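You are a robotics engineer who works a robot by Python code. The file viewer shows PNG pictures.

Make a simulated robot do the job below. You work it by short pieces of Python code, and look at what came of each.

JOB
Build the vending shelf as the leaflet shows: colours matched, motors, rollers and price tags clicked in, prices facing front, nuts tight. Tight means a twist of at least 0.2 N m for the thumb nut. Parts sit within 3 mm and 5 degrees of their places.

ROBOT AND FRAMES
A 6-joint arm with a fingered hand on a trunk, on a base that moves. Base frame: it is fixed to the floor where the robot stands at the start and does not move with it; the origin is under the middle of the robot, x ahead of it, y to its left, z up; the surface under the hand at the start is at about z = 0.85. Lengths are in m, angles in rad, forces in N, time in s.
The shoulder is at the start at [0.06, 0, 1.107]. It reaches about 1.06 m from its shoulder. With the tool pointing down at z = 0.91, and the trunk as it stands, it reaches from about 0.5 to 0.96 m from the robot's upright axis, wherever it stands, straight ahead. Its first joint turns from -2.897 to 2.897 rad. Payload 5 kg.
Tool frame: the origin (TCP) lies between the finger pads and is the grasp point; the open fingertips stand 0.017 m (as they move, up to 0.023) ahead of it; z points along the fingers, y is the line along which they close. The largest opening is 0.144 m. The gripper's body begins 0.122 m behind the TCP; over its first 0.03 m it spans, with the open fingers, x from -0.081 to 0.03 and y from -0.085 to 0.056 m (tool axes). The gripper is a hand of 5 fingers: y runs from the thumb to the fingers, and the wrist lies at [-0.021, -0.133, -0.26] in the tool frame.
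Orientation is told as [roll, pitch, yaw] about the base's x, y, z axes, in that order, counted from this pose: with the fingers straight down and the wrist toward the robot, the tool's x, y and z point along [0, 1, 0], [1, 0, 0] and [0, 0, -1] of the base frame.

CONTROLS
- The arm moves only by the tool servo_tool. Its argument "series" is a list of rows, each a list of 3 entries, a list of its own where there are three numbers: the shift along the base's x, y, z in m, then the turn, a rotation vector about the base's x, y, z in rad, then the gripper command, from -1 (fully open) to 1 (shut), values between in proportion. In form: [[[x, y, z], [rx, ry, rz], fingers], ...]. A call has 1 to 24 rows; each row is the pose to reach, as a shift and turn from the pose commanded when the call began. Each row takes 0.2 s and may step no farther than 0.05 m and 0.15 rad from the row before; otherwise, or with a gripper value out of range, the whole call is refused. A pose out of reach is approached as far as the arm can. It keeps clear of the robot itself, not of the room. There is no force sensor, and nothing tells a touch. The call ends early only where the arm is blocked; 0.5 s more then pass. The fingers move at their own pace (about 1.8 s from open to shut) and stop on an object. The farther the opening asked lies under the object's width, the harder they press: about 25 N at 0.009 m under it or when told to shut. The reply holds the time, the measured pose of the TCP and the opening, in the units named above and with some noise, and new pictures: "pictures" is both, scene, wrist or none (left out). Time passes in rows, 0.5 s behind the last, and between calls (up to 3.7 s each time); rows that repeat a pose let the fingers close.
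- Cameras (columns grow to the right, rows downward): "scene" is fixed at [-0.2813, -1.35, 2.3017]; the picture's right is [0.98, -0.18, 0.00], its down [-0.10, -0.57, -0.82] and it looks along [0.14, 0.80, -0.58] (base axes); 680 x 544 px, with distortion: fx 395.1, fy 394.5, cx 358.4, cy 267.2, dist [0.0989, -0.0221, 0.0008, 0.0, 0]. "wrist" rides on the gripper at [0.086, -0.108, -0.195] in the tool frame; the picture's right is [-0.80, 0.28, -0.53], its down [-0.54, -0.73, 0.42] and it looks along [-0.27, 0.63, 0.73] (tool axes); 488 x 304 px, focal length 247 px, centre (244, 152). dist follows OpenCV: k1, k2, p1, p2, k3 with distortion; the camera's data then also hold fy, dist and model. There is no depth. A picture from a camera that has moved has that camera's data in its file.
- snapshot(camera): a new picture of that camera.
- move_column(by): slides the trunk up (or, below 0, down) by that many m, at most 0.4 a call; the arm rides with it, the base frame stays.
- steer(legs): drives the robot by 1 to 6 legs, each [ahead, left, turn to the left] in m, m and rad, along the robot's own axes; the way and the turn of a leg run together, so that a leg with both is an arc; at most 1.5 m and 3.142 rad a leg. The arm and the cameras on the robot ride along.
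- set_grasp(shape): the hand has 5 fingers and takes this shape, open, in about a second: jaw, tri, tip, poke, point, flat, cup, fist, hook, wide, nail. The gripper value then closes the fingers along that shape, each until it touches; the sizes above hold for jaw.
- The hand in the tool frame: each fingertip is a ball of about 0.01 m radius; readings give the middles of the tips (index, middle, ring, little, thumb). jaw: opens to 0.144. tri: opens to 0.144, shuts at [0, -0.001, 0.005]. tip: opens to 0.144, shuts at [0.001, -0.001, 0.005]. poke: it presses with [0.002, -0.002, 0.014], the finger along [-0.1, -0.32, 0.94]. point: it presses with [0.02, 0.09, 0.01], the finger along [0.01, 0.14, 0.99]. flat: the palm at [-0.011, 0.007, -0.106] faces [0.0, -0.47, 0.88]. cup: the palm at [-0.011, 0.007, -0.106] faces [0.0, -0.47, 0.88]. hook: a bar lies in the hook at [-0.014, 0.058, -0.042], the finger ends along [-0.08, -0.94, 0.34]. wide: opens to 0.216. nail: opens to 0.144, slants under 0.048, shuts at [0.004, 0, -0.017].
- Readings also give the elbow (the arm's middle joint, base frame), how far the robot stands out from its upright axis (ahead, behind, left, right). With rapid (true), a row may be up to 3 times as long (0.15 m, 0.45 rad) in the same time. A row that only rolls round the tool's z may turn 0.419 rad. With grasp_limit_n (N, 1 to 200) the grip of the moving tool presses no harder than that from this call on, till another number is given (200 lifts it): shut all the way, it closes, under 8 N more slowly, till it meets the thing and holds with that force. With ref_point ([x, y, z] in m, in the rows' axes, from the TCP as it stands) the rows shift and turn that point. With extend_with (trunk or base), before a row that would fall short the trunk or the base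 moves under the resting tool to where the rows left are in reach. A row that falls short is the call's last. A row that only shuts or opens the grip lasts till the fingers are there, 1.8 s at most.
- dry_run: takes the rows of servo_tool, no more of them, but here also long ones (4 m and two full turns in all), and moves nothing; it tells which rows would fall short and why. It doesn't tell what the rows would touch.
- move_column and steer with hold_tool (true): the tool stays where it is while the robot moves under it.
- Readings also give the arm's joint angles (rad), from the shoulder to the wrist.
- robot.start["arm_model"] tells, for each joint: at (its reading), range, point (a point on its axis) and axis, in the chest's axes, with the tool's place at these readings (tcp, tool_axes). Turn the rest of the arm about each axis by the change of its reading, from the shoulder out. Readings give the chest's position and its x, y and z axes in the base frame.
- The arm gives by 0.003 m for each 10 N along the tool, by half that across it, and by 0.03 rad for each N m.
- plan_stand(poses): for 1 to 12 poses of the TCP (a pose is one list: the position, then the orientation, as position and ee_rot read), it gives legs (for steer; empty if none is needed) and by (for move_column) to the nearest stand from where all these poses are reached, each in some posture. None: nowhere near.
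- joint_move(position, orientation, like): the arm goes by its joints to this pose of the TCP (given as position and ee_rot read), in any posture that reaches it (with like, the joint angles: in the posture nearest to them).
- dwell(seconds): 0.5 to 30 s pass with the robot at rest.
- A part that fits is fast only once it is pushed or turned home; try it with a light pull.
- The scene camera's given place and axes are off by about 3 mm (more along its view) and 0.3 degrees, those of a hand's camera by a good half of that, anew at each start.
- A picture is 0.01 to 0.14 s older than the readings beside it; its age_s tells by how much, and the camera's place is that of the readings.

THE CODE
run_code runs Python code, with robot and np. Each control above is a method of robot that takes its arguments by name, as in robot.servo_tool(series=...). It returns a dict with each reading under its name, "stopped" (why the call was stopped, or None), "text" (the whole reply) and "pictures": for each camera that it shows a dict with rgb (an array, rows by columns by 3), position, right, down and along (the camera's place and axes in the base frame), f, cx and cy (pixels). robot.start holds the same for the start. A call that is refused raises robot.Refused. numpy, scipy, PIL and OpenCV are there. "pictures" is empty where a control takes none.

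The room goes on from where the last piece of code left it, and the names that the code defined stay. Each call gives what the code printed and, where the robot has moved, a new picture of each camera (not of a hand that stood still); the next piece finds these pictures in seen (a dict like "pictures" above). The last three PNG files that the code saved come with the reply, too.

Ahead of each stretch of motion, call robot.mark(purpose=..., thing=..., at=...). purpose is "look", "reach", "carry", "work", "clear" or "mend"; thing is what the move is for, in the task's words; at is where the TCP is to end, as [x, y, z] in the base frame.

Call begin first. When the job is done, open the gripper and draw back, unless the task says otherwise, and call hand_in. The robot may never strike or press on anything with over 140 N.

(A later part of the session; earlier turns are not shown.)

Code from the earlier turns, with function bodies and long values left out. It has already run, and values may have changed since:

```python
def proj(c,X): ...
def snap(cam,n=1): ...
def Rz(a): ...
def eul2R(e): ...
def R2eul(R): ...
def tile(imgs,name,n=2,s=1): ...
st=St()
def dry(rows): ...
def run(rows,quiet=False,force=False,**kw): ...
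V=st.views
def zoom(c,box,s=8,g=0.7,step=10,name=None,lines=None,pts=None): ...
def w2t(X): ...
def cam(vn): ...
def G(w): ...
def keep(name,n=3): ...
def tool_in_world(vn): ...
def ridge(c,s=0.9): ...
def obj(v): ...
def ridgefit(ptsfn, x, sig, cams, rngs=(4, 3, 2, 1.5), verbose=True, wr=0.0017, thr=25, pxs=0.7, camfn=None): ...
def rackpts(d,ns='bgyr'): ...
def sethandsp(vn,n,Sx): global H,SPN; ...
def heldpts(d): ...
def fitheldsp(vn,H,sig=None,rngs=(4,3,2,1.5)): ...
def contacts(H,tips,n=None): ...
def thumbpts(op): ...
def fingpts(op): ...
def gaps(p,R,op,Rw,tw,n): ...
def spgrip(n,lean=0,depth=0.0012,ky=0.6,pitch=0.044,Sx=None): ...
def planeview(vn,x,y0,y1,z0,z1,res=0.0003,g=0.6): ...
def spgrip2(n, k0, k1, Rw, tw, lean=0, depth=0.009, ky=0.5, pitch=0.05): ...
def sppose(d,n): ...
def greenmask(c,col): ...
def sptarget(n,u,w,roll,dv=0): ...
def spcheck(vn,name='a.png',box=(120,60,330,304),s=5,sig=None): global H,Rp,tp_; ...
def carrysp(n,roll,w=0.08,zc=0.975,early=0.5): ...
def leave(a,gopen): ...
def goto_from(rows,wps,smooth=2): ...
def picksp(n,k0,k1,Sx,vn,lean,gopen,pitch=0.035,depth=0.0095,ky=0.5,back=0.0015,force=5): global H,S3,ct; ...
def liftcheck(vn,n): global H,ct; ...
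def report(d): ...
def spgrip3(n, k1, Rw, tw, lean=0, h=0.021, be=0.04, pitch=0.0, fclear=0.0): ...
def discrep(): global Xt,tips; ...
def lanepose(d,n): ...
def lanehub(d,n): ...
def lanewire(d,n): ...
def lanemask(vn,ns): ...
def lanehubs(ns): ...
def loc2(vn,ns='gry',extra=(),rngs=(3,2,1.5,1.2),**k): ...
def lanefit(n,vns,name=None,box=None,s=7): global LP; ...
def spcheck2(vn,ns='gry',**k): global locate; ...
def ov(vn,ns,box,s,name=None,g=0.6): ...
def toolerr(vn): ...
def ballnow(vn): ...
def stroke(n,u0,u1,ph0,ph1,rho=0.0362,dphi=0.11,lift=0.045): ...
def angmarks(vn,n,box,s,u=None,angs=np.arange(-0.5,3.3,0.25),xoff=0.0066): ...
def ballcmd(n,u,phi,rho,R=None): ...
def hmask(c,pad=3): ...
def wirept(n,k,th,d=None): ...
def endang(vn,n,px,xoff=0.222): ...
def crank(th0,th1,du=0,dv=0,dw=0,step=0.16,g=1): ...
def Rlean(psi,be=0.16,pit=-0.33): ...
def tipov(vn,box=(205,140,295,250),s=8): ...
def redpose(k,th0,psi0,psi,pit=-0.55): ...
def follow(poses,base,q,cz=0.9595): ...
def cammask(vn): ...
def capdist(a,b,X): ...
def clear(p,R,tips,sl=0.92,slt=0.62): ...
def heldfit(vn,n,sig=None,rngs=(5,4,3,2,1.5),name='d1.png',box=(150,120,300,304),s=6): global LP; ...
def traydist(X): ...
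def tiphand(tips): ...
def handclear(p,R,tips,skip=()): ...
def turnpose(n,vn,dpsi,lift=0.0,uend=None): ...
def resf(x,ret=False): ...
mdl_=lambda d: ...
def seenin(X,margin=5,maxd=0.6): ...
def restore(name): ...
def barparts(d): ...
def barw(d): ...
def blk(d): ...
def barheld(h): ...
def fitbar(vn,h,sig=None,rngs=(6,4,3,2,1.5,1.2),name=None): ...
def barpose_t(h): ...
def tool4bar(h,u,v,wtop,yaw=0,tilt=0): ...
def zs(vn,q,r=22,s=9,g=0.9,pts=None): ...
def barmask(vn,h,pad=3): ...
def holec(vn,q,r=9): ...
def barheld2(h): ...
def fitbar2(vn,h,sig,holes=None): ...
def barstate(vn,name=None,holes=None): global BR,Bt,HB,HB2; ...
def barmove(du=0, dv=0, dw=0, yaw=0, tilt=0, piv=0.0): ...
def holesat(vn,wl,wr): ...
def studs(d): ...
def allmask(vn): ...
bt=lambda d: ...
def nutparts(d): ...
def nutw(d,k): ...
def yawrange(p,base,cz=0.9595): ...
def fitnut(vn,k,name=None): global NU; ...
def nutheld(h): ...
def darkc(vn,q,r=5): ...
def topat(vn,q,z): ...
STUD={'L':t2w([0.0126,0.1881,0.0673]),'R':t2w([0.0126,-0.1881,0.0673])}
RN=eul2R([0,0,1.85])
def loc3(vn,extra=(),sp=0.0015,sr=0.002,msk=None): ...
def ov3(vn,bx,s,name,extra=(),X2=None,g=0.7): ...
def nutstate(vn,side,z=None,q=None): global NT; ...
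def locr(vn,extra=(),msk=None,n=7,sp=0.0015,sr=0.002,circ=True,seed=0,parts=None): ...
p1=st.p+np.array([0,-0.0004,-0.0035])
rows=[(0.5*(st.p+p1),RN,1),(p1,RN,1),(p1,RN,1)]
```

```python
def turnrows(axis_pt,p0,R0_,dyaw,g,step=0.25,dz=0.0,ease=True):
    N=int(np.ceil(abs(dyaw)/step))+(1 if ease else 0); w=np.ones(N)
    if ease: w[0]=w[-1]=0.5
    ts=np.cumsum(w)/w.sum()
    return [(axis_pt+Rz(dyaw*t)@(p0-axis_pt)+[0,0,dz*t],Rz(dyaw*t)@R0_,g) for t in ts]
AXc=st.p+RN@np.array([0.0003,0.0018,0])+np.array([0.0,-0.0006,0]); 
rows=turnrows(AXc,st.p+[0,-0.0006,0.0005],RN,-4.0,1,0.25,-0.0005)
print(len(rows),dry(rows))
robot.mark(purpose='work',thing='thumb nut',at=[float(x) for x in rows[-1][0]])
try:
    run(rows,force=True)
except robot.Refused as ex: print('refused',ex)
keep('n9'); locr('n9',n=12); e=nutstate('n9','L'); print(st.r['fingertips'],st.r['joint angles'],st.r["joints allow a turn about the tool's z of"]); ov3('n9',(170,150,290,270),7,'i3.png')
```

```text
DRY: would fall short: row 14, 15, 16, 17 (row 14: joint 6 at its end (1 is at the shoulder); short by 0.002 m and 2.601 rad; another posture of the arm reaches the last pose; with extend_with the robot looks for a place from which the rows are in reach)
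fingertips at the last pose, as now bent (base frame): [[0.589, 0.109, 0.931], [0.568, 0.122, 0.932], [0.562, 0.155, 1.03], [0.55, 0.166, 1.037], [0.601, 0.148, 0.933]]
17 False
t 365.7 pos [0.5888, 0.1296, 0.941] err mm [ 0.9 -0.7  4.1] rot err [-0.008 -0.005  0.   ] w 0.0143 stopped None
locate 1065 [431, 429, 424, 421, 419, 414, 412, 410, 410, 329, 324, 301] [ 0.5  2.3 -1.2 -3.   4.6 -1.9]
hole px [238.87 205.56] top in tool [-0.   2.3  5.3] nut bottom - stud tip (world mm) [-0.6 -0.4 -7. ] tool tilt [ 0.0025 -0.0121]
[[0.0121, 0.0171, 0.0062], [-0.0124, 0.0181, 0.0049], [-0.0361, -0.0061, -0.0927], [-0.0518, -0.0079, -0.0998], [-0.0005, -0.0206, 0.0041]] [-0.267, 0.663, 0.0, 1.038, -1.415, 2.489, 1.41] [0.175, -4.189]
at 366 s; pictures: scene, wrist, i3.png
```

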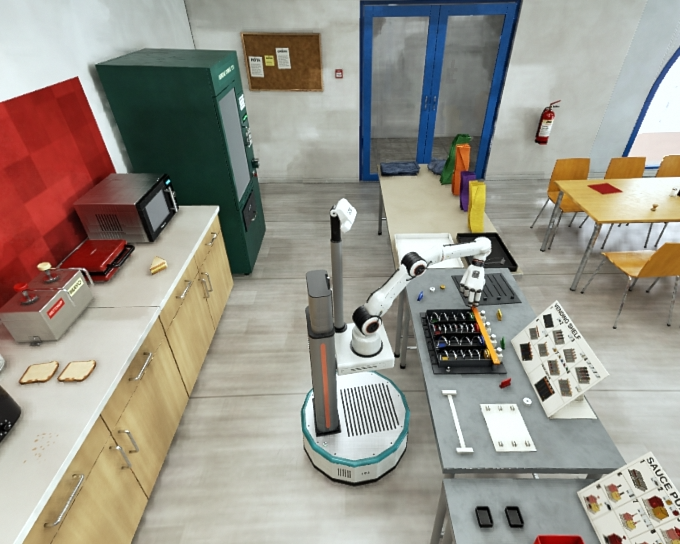

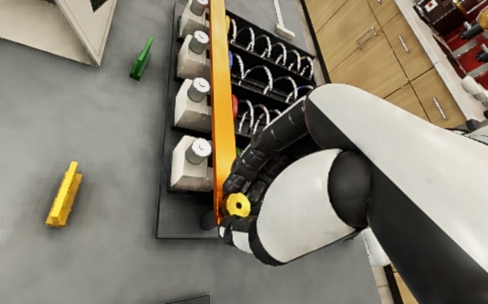

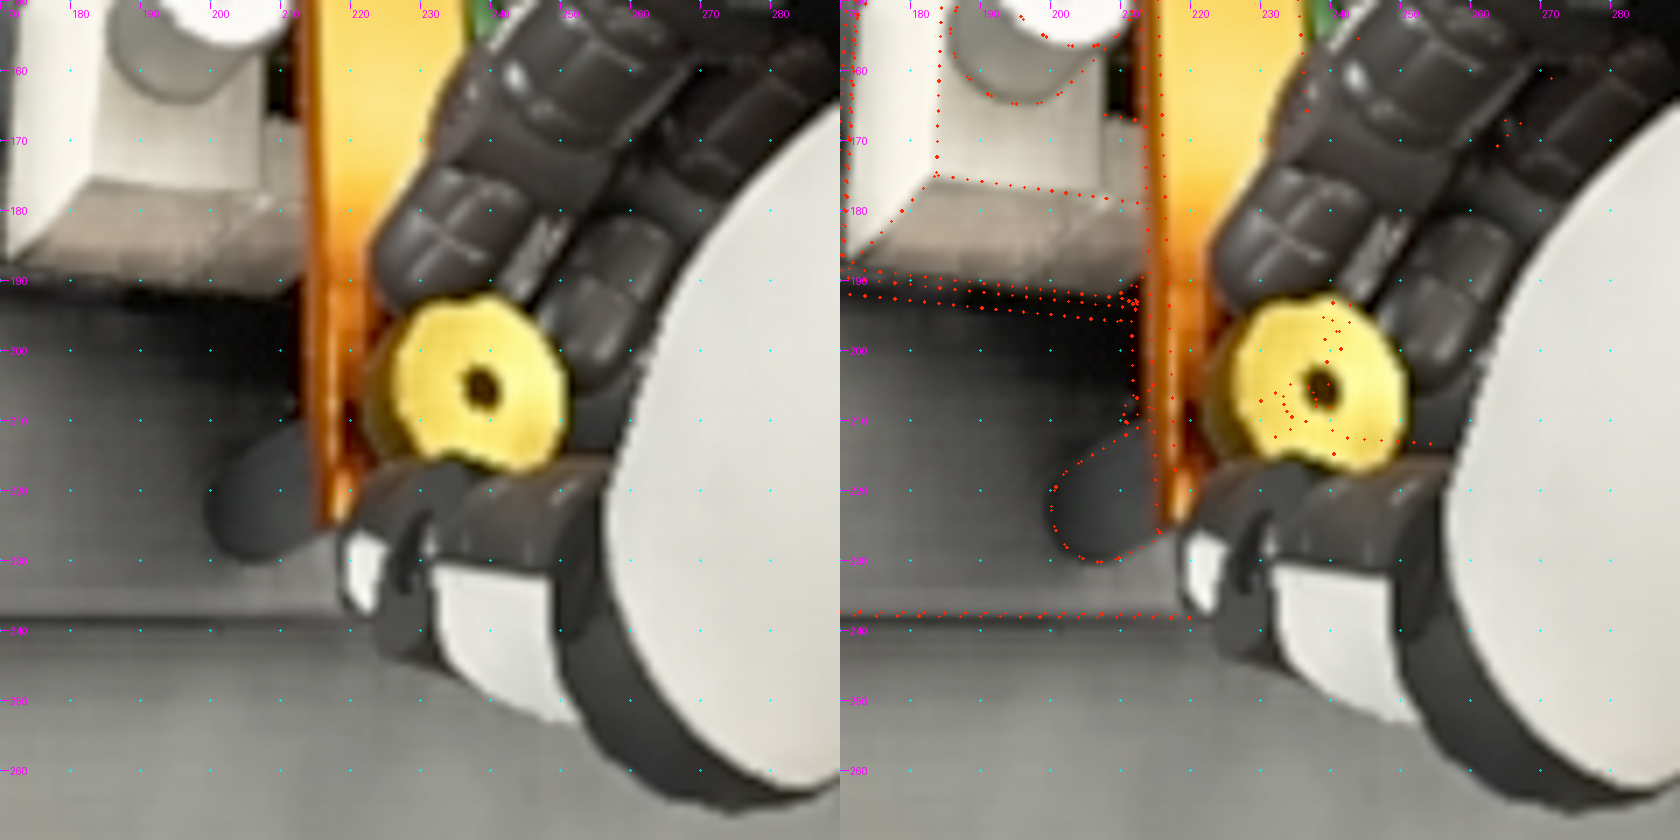

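```python
YA={'L':(1.9,-2.2),'R':(1.3,-2.75)}; ECC=np.array([0.0003,0.0018,0]); AXC={'L':np.array([AXc[0],AXc[1],0.9353])}
def nutpose(side,yaw,dz=0): R=eul2R([0,0,yaw]); return AXC[side]-R@ECC+[0,0,dz],R
def sweep_rows(side,y0,y1,g,step,dz0=0,dz1=0):
    N=int(np.ceil(abs(y1-y0)/step))+1; w=np.ones(N); w[0]=w[-1]=0.5; ts=np.cumsum(w)/w.sum()
    return [nutpose(side,y0+(y1-y0)*t,dz0+(dz1-dz0)*t)+(g,) for t in ts]
GO=G(0.031)
def nutheight(vn,side,name=None):
    locr(vn,n=10); c=cam(vn); ws=np.linspace(0.066,0.076,101); X=np.array([STUD[side]+[0,0,w-0.0673] for w in ws]); uv=proj(c,X)
    # rim fit with the axis fixed on the stud
    c['mask']=hmask(c,0); c['mask'][186:224,218:256]=0
    q=darkc(vn,uv[50]); d=np.linalg.norm(uv-q,axis=1); k=d.argmin(); print('hole px',q.round(2),'nut top w %.1f miss %.2f px'%(ws[k]*1000,d[k]))
    pw,Rw=tool_in_world(vn); print('top in tool',((X[k]-pw)@Rw*1000).round(1),'tcp w %.1f'%(w2t(pw)[2]*1000))
    if name: zoom(c,(200,170,280,245),11,0.7,name=name,pts=X[::10])
    return ws[k]
y0=R2eul(st.R)[2]; print(y0)
rows=[(st.p+[0,0,0.001],st.R,GO)]; rows=[(st.p,st.R,GO)]+sweep_rows('L',y0,YA['L'][0],GO,0.38,0.002,0)
robot.mark(purpose='work',thing='thumb nut',at=[float(x) for x in rows[-1][0]])
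run(rows,force=True); keep('n10'); print(st.r['fingertips']); nutheight('n10','L','i4.png')
```

```text
-2.1499999999999995
t 370.3 pos [0.5889, 0.1274, 0.9383] err mm [0.9 0.3 3. ] rot err [ 0.005 -0.013 -0.003] w 0.0319 stopped None
[[0.0123, 0.0252, 0.0057], [-0.0134, 0.025, 0.0046], [-0.0347, -0.0104, -0.0777], [-0.0534, -0.0114, -0.0873], [0.0009, -0.027, 0.0037]]
locate 1040 [590, 590, 588, 588, 584, 574, 570, 569, 547, 542] [-2.1  0.8  0.3  0.4 -3.6 -0.7]
hole px [240.7  203.04] nut top w 75.4 miss 0.72 px
top in tool [0.5 2.8 0.8] tcp w 76.2
at 370 s; pictures: scene, wrist, i4.png
```

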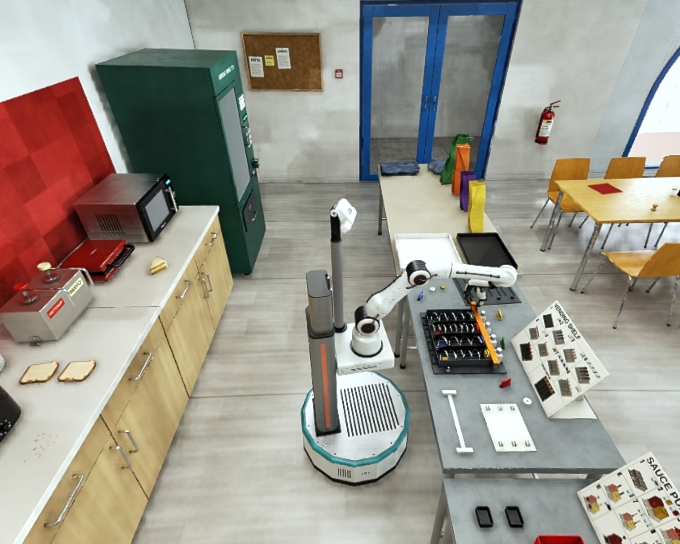

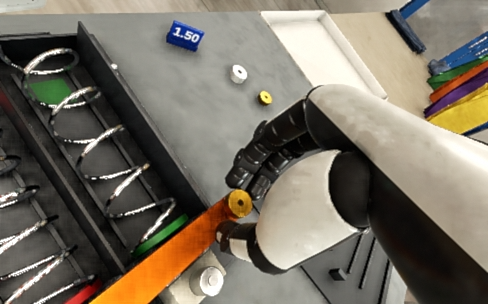

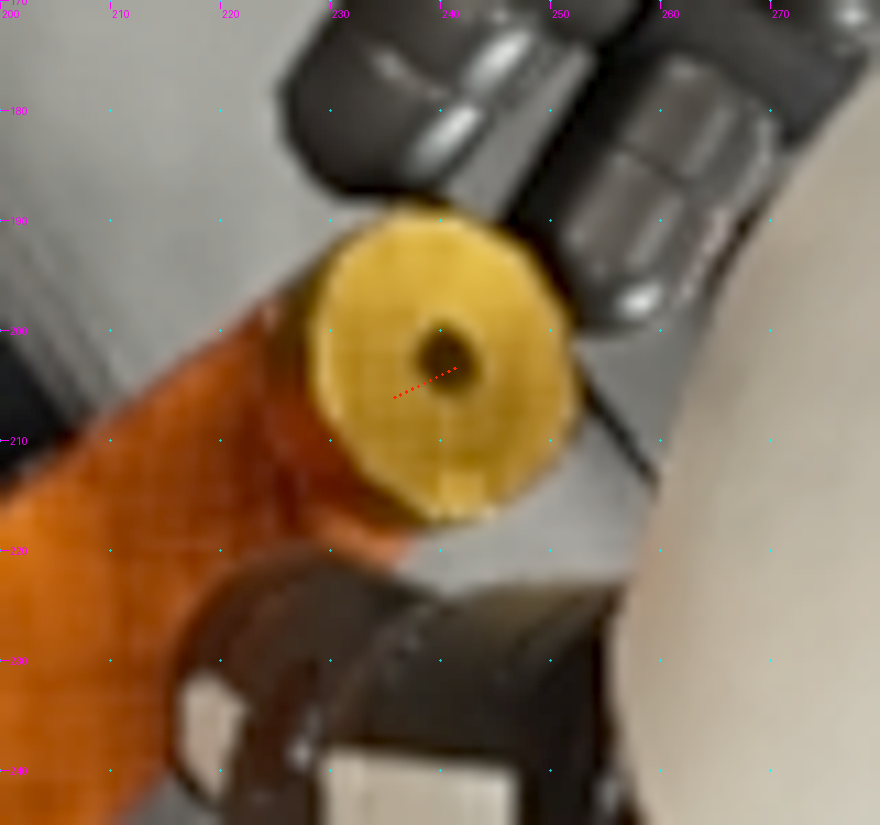

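```python
def nutheight(vn,side,name=None,reloc=True):
    if reloc: locr(vn,n=10)
    c=cam(vn); ws=np.linspace(0.064,0.080,161); X=np.array([STUD[side]+[0,0,w-0.0673] for w in ws]); uv=proj(c,X)
    q=darkc(vn,uv[80]); q=darkc(vn,q); d=np.linalg.norm(uv-q,axis=1); k=d.argmin(); t=uv[-1]-uv[0]; t/=np.linalg.norm(t)
    pw,Rw=tool_in_world(vn); print(vn,'hole px',q.round(2),'nut top w %.1f miss %.2f px'%(ws[k]*1000,t[0]*(q-uv[k])[1]-t[1]*(q-uv[k])[0]),'top in tool',((X[k]-pw)@Rw*1000).round(1),'tcp w %.1f'%(w2t(pw)[2]*1000))
    if name: zoom(c,(200,170,280,245),11,0.7,name=name,pts=X[::10])
    return ws[k]
for vn in ('n6','n7','n8','n9','n10'): nutheight(vn,'L',reloc=False)
r=robot.snapshot(camera='scene'); sc=snap('scene',4); zoom(sc,(455,285,500,330),18,0.9,name='i5.png');
```

```text
n6 hole px [238.38 206.28] nut top w 77.8 miss 0.08 px top in tool [0.2 1.6 5.5] tcp w 83.3
n7 hole px [238.63 205.92] nut top w 75.5 miss -0.30 px top in tool [0.2 1.3 4.6] tcp w 80.1
n8 hole px [238.71 205.63] nut top w 75.3 miss -0.43 px top in tool [0.3 1.3 4.1] tcp w 79.4
n9 hole px [238.87 205.56] nut top w 74.0 miss -0.06 px top in tool [0.4 1.8 4.4] tcp w 78.3
n10 hole px [240.74 203.11] nut top w 75.4 miss -0.63 px top in tool [0.5 2.8 0.8] tcp w 76.2
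at 370 s; pictures: i5.png
```

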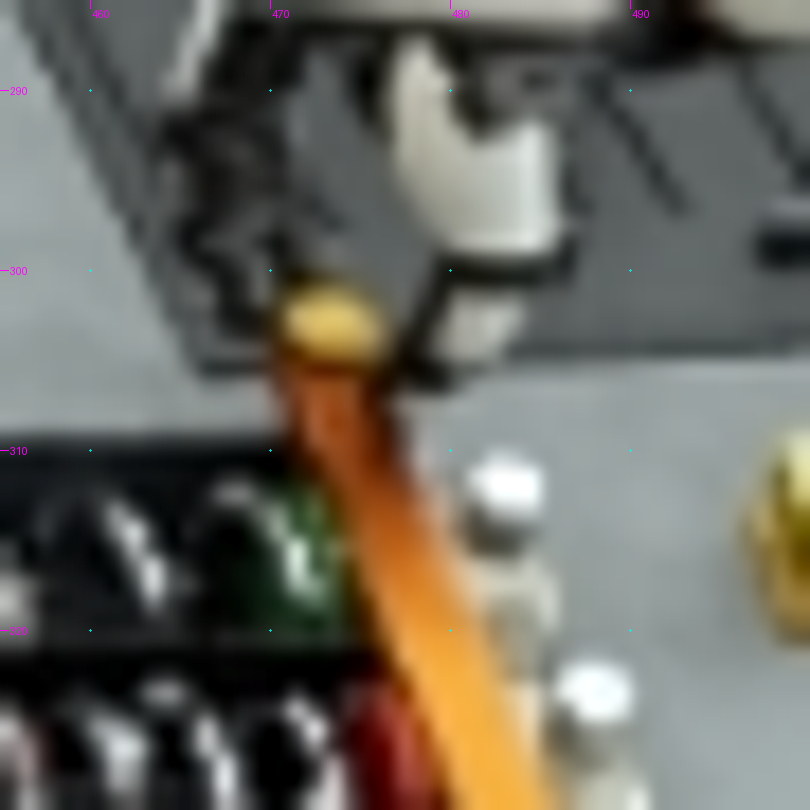

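```python
GO=G(0.042)
def stroke(side,dz0=0.0005,dz1=-0.001,step=0.3,lim=10,ret=True,vn=None):
    ya,yb=YA[side]; p,R=nutpose(side,ya,dz0)
    rows=[(p,R,1)]*3+sweep_rows(side,ya,yb,1,step,dz0,dz1)
    robot.mark(purpose='work',thing='thumb nut',at=[float(x) for x in rows[-1][0]])
    run(rows,force=True,grasp_limit_n=lim); print(st.r['fingertips'][0],st.r['fingertips'][1],st.r['fingertips'][4])
    if vn: keep(vn+'e')
    if ret: back(side,dz0,vn)
def back(side,dz0=0.0005,vn=None):
    ya=YA[side][0]; yb=R2eul(st.R)[2]; p,R=st.p,st.R
    rows=[(p,R,GO)]+sweep_rows(side,yb,ya,GO,0.36,dz0,dz0)
    run(rows,force=True)
    if vn: keep(vn)
stroke('L',vn='n11'); nutheight('n11e','L'); nutheight('n11','L','i6.png')
```

```text
t 375.7 pos [0.5894, 0.1308, 0.9369] err mm [1.5 0.5 2.6] rot err [-0.009 -0.004 -0.001] w 0.0191 stopped None
[0.0124, 0.018, 0.0057] [-0.0127, 0.0193, 0.0051] [-0.001, -0.0205, 0.0043]
t 380.6 pos [0.5889, 0.1264, 0.938] err mm [ 0.9 -0.7  2.2] rot err [ 0.    -0.009 -0.002] w 0.0422 stopped None
locate 1048 [440, 440, 439, 438, 438, 438, 436, 436, 306, 295] [ 0.2  1.4 -1.6 -3.2  4.  -2.7]
n11e hole px [240.89 203.6 ] nut top w 74.1 miss 0.15 px top in tool [0.8 2.8 0.8] tcp w 74.9
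locate 1041 [589, 584, 583, 581, 580, 564, 564, 562, 560, 555] [-1.1  0.7 -1.3  1.1 -3.8 -0.3]
n11 hole px [240.54 203.87] nut top w 74.1 miss -0.71 px top in tool [-0.   2.4  1.7] tcp w 75.9
at 381 s; pictures: scene, wrist, i6.png
```

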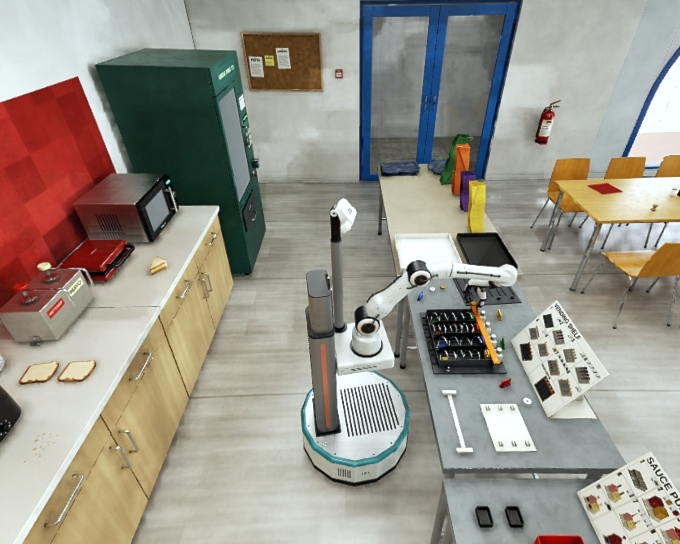

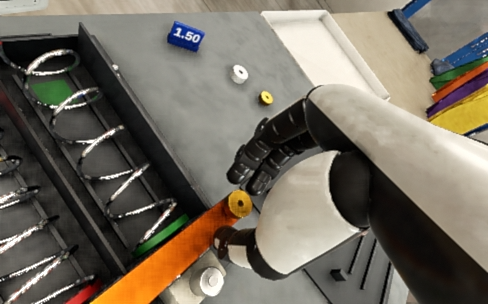

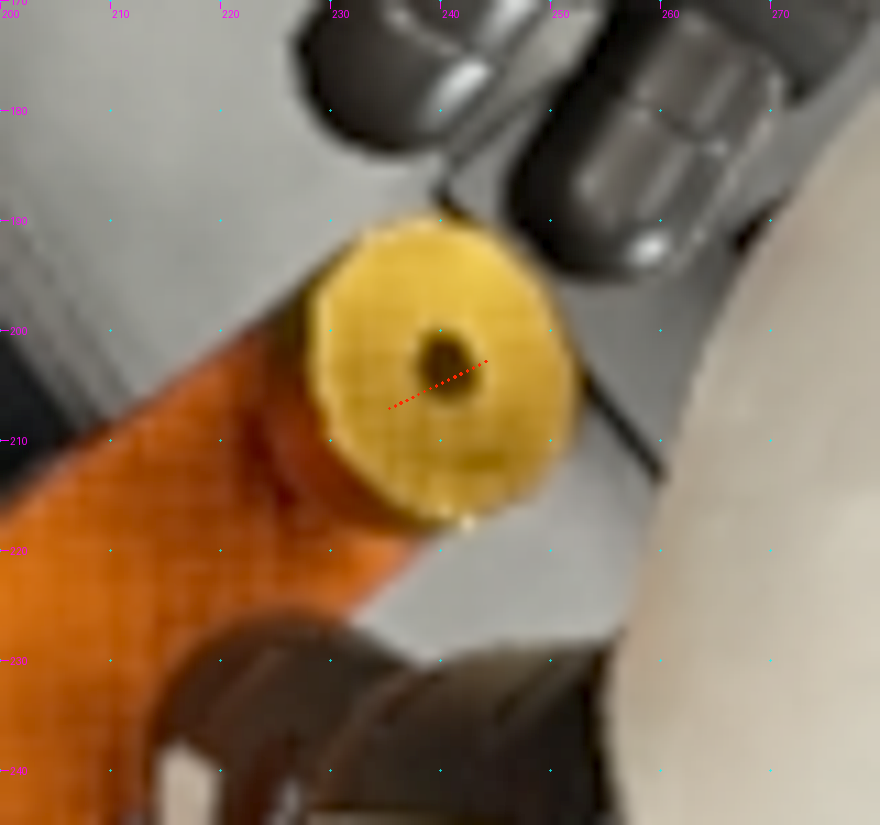

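```python
import inspect
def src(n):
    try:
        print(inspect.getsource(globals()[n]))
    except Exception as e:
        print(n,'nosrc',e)
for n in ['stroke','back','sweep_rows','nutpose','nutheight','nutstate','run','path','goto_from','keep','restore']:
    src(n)
print(st.p, R2eul(st.R), st.g, AXC, YA, STUD)
```

```text
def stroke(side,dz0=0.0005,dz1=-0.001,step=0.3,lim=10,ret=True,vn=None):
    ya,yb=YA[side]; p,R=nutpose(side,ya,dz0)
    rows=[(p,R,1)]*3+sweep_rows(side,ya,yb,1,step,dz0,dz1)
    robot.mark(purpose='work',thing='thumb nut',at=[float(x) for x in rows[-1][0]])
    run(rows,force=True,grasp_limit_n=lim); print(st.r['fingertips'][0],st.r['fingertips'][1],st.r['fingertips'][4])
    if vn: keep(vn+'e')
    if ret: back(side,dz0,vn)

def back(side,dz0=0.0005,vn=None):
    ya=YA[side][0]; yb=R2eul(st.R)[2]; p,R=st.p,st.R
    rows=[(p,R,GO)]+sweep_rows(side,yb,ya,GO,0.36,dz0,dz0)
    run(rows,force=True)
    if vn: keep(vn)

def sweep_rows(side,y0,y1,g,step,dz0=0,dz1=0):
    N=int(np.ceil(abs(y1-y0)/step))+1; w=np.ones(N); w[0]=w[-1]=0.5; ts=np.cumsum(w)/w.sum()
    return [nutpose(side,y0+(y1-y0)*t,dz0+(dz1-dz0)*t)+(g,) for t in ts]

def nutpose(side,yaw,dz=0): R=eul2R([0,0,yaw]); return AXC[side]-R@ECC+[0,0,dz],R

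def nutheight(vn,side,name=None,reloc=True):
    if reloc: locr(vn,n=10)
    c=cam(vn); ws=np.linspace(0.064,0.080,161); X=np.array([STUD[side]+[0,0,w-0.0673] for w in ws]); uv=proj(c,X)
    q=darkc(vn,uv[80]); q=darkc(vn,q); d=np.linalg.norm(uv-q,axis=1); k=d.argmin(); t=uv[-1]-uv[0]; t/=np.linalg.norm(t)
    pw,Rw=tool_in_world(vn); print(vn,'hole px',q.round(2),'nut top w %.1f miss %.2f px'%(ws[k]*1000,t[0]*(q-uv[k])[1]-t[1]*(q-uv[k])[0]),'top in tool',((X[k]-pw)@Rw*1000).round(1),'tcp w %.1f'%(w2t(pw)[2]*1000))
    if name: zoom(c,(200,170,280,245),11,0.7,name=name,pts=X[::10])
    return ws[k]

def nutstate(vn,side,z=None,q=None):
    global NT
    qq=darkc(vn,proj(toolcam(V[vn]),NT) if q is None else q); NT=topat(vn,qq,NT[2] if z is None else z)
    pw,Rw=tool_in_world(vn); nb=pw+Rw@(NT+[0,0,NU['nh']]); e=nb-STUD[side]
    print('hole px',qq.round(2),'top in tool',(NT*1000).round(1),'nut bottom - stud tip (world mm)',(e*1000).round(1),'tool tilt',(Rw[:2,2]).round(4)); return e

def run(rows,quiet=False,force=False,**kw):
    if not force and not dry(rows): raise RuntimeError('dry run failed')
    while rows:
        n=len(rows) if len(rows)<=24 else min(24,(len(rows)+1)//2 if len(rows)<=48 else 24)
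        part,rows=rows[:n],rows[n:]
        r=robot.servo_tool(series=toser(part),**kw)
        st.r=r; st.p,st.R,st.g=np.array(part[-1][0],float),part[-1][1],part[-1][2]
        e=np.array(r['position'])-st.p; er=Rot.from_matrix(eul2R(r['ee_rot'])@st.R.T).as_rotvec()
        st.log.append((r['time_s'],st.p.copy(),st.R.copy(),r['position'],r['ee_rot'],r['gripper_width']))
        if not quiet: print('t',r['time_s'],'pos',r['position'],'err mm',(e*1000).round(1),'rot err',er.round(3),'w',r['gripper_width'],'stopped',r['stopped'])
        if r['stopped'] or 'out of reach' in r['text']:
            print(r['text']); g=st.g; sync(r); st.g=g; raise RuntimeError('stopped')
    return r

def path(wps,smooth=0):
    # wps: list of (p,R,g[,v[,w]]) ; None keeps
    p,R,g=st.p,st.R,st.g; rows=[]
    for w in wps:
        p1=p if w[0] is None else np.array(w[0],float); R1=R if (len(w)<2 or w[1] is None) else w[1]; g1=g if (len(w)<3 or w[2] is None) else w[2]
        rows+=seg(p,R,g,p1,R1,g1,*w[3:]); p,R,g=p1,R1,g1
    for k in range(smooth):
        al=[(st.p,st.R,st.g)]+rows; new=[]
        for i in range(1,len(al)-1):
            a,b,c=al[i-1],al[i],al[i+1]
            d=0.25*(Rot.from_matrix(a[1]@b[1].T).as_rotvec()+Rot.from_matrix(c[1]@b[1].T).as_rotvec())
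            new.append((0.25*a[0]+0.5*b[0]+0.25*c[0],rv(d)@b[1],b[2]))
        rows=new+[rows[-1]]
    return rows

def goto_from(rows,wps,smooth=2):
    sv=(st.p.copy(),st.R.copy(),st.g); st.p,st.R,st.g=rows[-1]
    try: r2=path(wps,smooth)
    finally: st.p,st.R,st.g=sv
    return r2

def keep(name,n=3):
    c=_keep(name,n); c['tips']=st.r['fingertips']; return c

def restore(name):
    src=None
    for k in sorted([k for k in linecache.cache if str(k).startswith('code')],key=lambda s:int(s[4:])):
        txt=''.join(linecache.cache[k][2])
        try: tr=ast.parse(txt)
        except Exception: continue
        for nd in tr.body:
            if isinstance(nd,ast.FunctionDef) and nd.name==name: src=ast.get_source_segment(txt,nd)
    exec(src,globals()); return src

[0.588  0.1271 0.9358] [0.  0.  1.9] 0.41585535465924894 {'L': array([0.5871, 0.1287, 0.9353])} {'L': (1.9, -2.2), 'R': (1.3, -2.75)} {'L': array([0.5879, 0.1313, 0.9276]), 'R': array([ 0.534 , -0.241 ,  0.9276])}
at 381 s; pictures: none, as the robot has not moved
```

```python
stroke('L',dz0=0.0005,dz1=-0.0008,step=0.34,lim=10,ret=True,vn='n12')
nutheight('n12','L','n12z.png')
```

```text
t 386.3 pos [0.5907, 0.1251, 0.9359] err mm [ 2.8 -5.2  1.4] rot err [-0.014 -0.008 -0.001] w 0.0148 stopped None
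[0.0122, 0.0128, 0.0042] [-0.0124, 0.0211, 0.0059] [0.0012, -0.0059, 0.0009]
t 392.0 pos [0.5891, 0.1282, 0.9367] err mm [1.1 1.1 0.9] rot err [ 0.003  0.001 -0.003] w 0.0435 stopped None
locate 1048 [196, 190, 166, 158, 155, 138, 138, 135, 131, 126] [ 0.1  0.9  0.5  2.   1.  -1.6]
n12 hole px [245.49 200.94] nut top w 80.0 miss 1.60 px top in tool [ 1.3  4.6 -4.1] tcp w 75.9
at 392 s; pictures: scene, wrist, n12z.png
```

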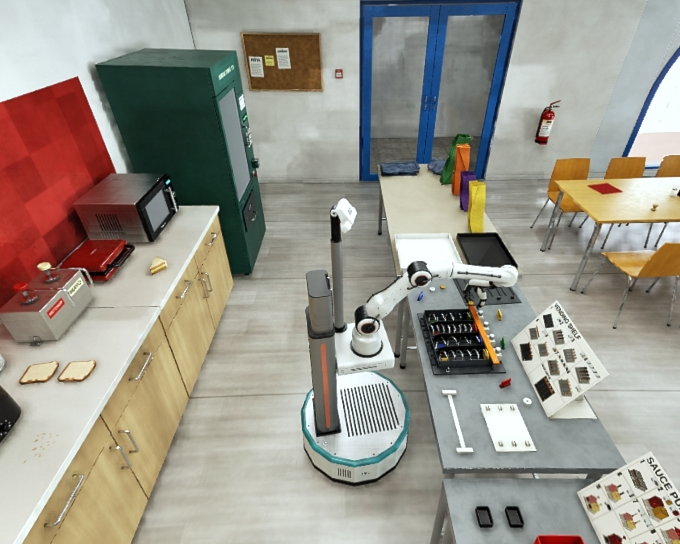

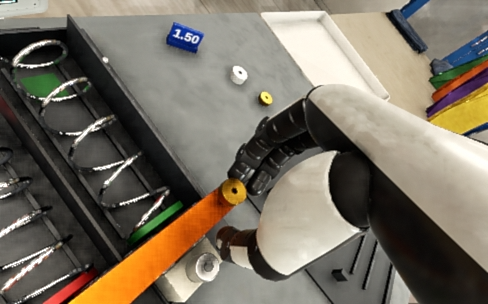

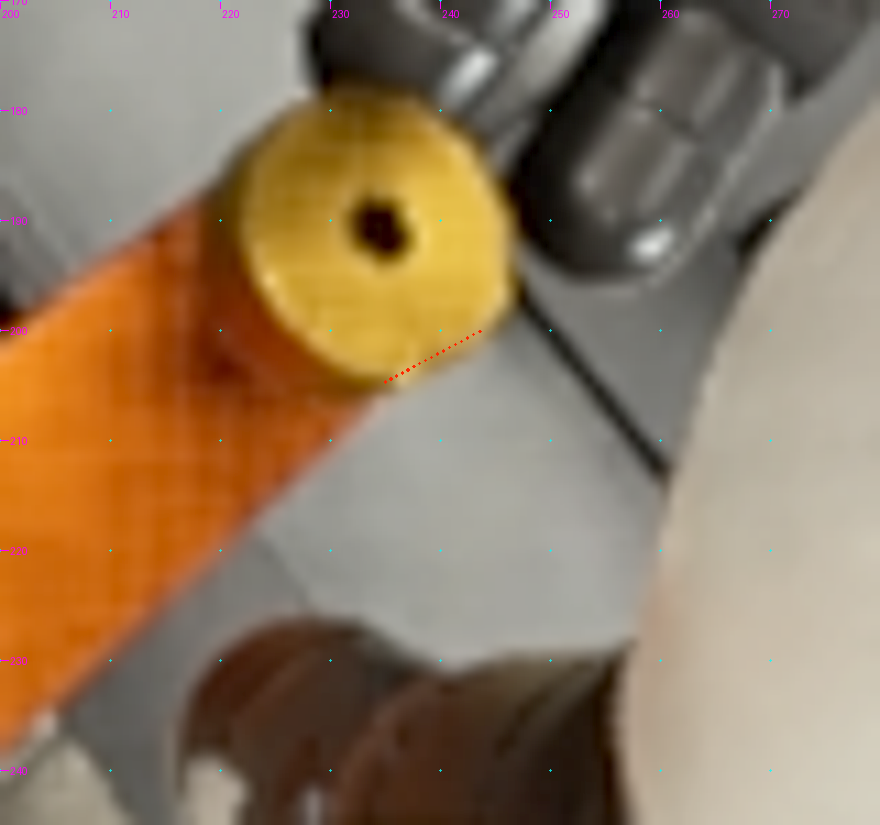

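```python
print([k for k in V if k.startswith('n')])
ims=[]
for vn in ['n10','n11e','n11','n12e','n12']:
    if vn in V:
        print(vn,V[vn].get('tips'))
        ims.append(zoom(V[vn],(170,130,310,260),4,0.7))
tile(ims,'cmp12.png',3)
zoom(V['n12'],(0,0,488,304),3,0.7,name='n12full.png')
zoom(V['n12e'],(0,0,488,304),3,0.7,name='n12efull.png')
for l in st.log[-8:]: print(l[0],l[1],l[3:],)
```

```text
['n0', 'n1', 'n2', 'n3', 'n4', 'n5', 'n6', 'n7', 'n8', 'n9', 'n10', 'n11e', 'n11', 'n12e', 'n12']
n10 [[0.0123, 0.0252, 0.0057], [-0.0134, 0.025, 0.0046], [-0.0347, -0.0104, -0.0777], [-0.0534, -0.0114, -0.0873], [0.0009, -0.027, 0.0037]]
n11e [[0.0124, 0.018, 0.0057], [-0.0127, 0.0193, 0.0051], [-0.0367, -0.0071, -0.0932], [-0.0524, -0.0074, -0.1003], [-0.001, -0.0205, 0.0043]]
n11 [[0.0123, 0.0309, 0.0058], [-0.0114, 0.0318, 0.0051], [-0.0346, -0.0095, -0.08], [-0.0522, -0.0116, -0.0878], [0.0002, -0.0318, 0.0042]]
n12e [[0.0122, 0.0128, 0.0042], [-0.0124, 0.0211, 0.0059], [-0.0356, -0.0062, -0.0927], [-0.0518, -0.0071, -0.0997], [0.0012, -0.0059, 0.0009]]
n12 [[0.0117, 0.0322, 0.0055], [-0.0127, 0.0305, 0.0037], [-0.0346, -0.0103, -0.0788], [-0.0528, -0.0113, -0.0877], [-0.0021, -0.0323, 0.0038]]
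360.9 [0.5879 0.128  0.9404] ([0.5891, 0.1294, 0.9417], [0.001, -0.004, 1.846], 0.0163)
361.6 [0.5879 0.1276 0.9369] ([0.5901, 0.1283, 0.9407], [0.0, -0.006, 1.846], 0.0168)
365.7 [0.5879 0.1303 0.9369] ([0.5888, 0.1296, 0.941], [0.009, -0.004, -2.15], 0.0143)
370.3 [0.588  0.1271 0.9353] ([0.5889, 0.1274, 0.9383], [-0.014, 0.0, 1.897], 0.0319)
375.7 [0.5879 0.1303 0.9343] ([0.5894, 0.1308, 0.9369], [0.009, -0.005, -2.201], 0.0191)
380.6 [0.588  0.1271 0.9358] ([0.5889, 0.1264, 0.938], [-0.009, 0.003, 1.898], 0.0422)
386.3 [0.5879 0.1303 0.9345] ([0.5907, 0.1251, 0.9359], [0.015, -0.007, -2.201], 0.0148)
392.0 [0.588  0.1271 0.9358] ([0.5891, 0.1282, 0.9367], [0.0, -0.003, 1.897], 0.0435)
at 392 s; pictures: cmp12.png, n12full.png, n12efull.png
```

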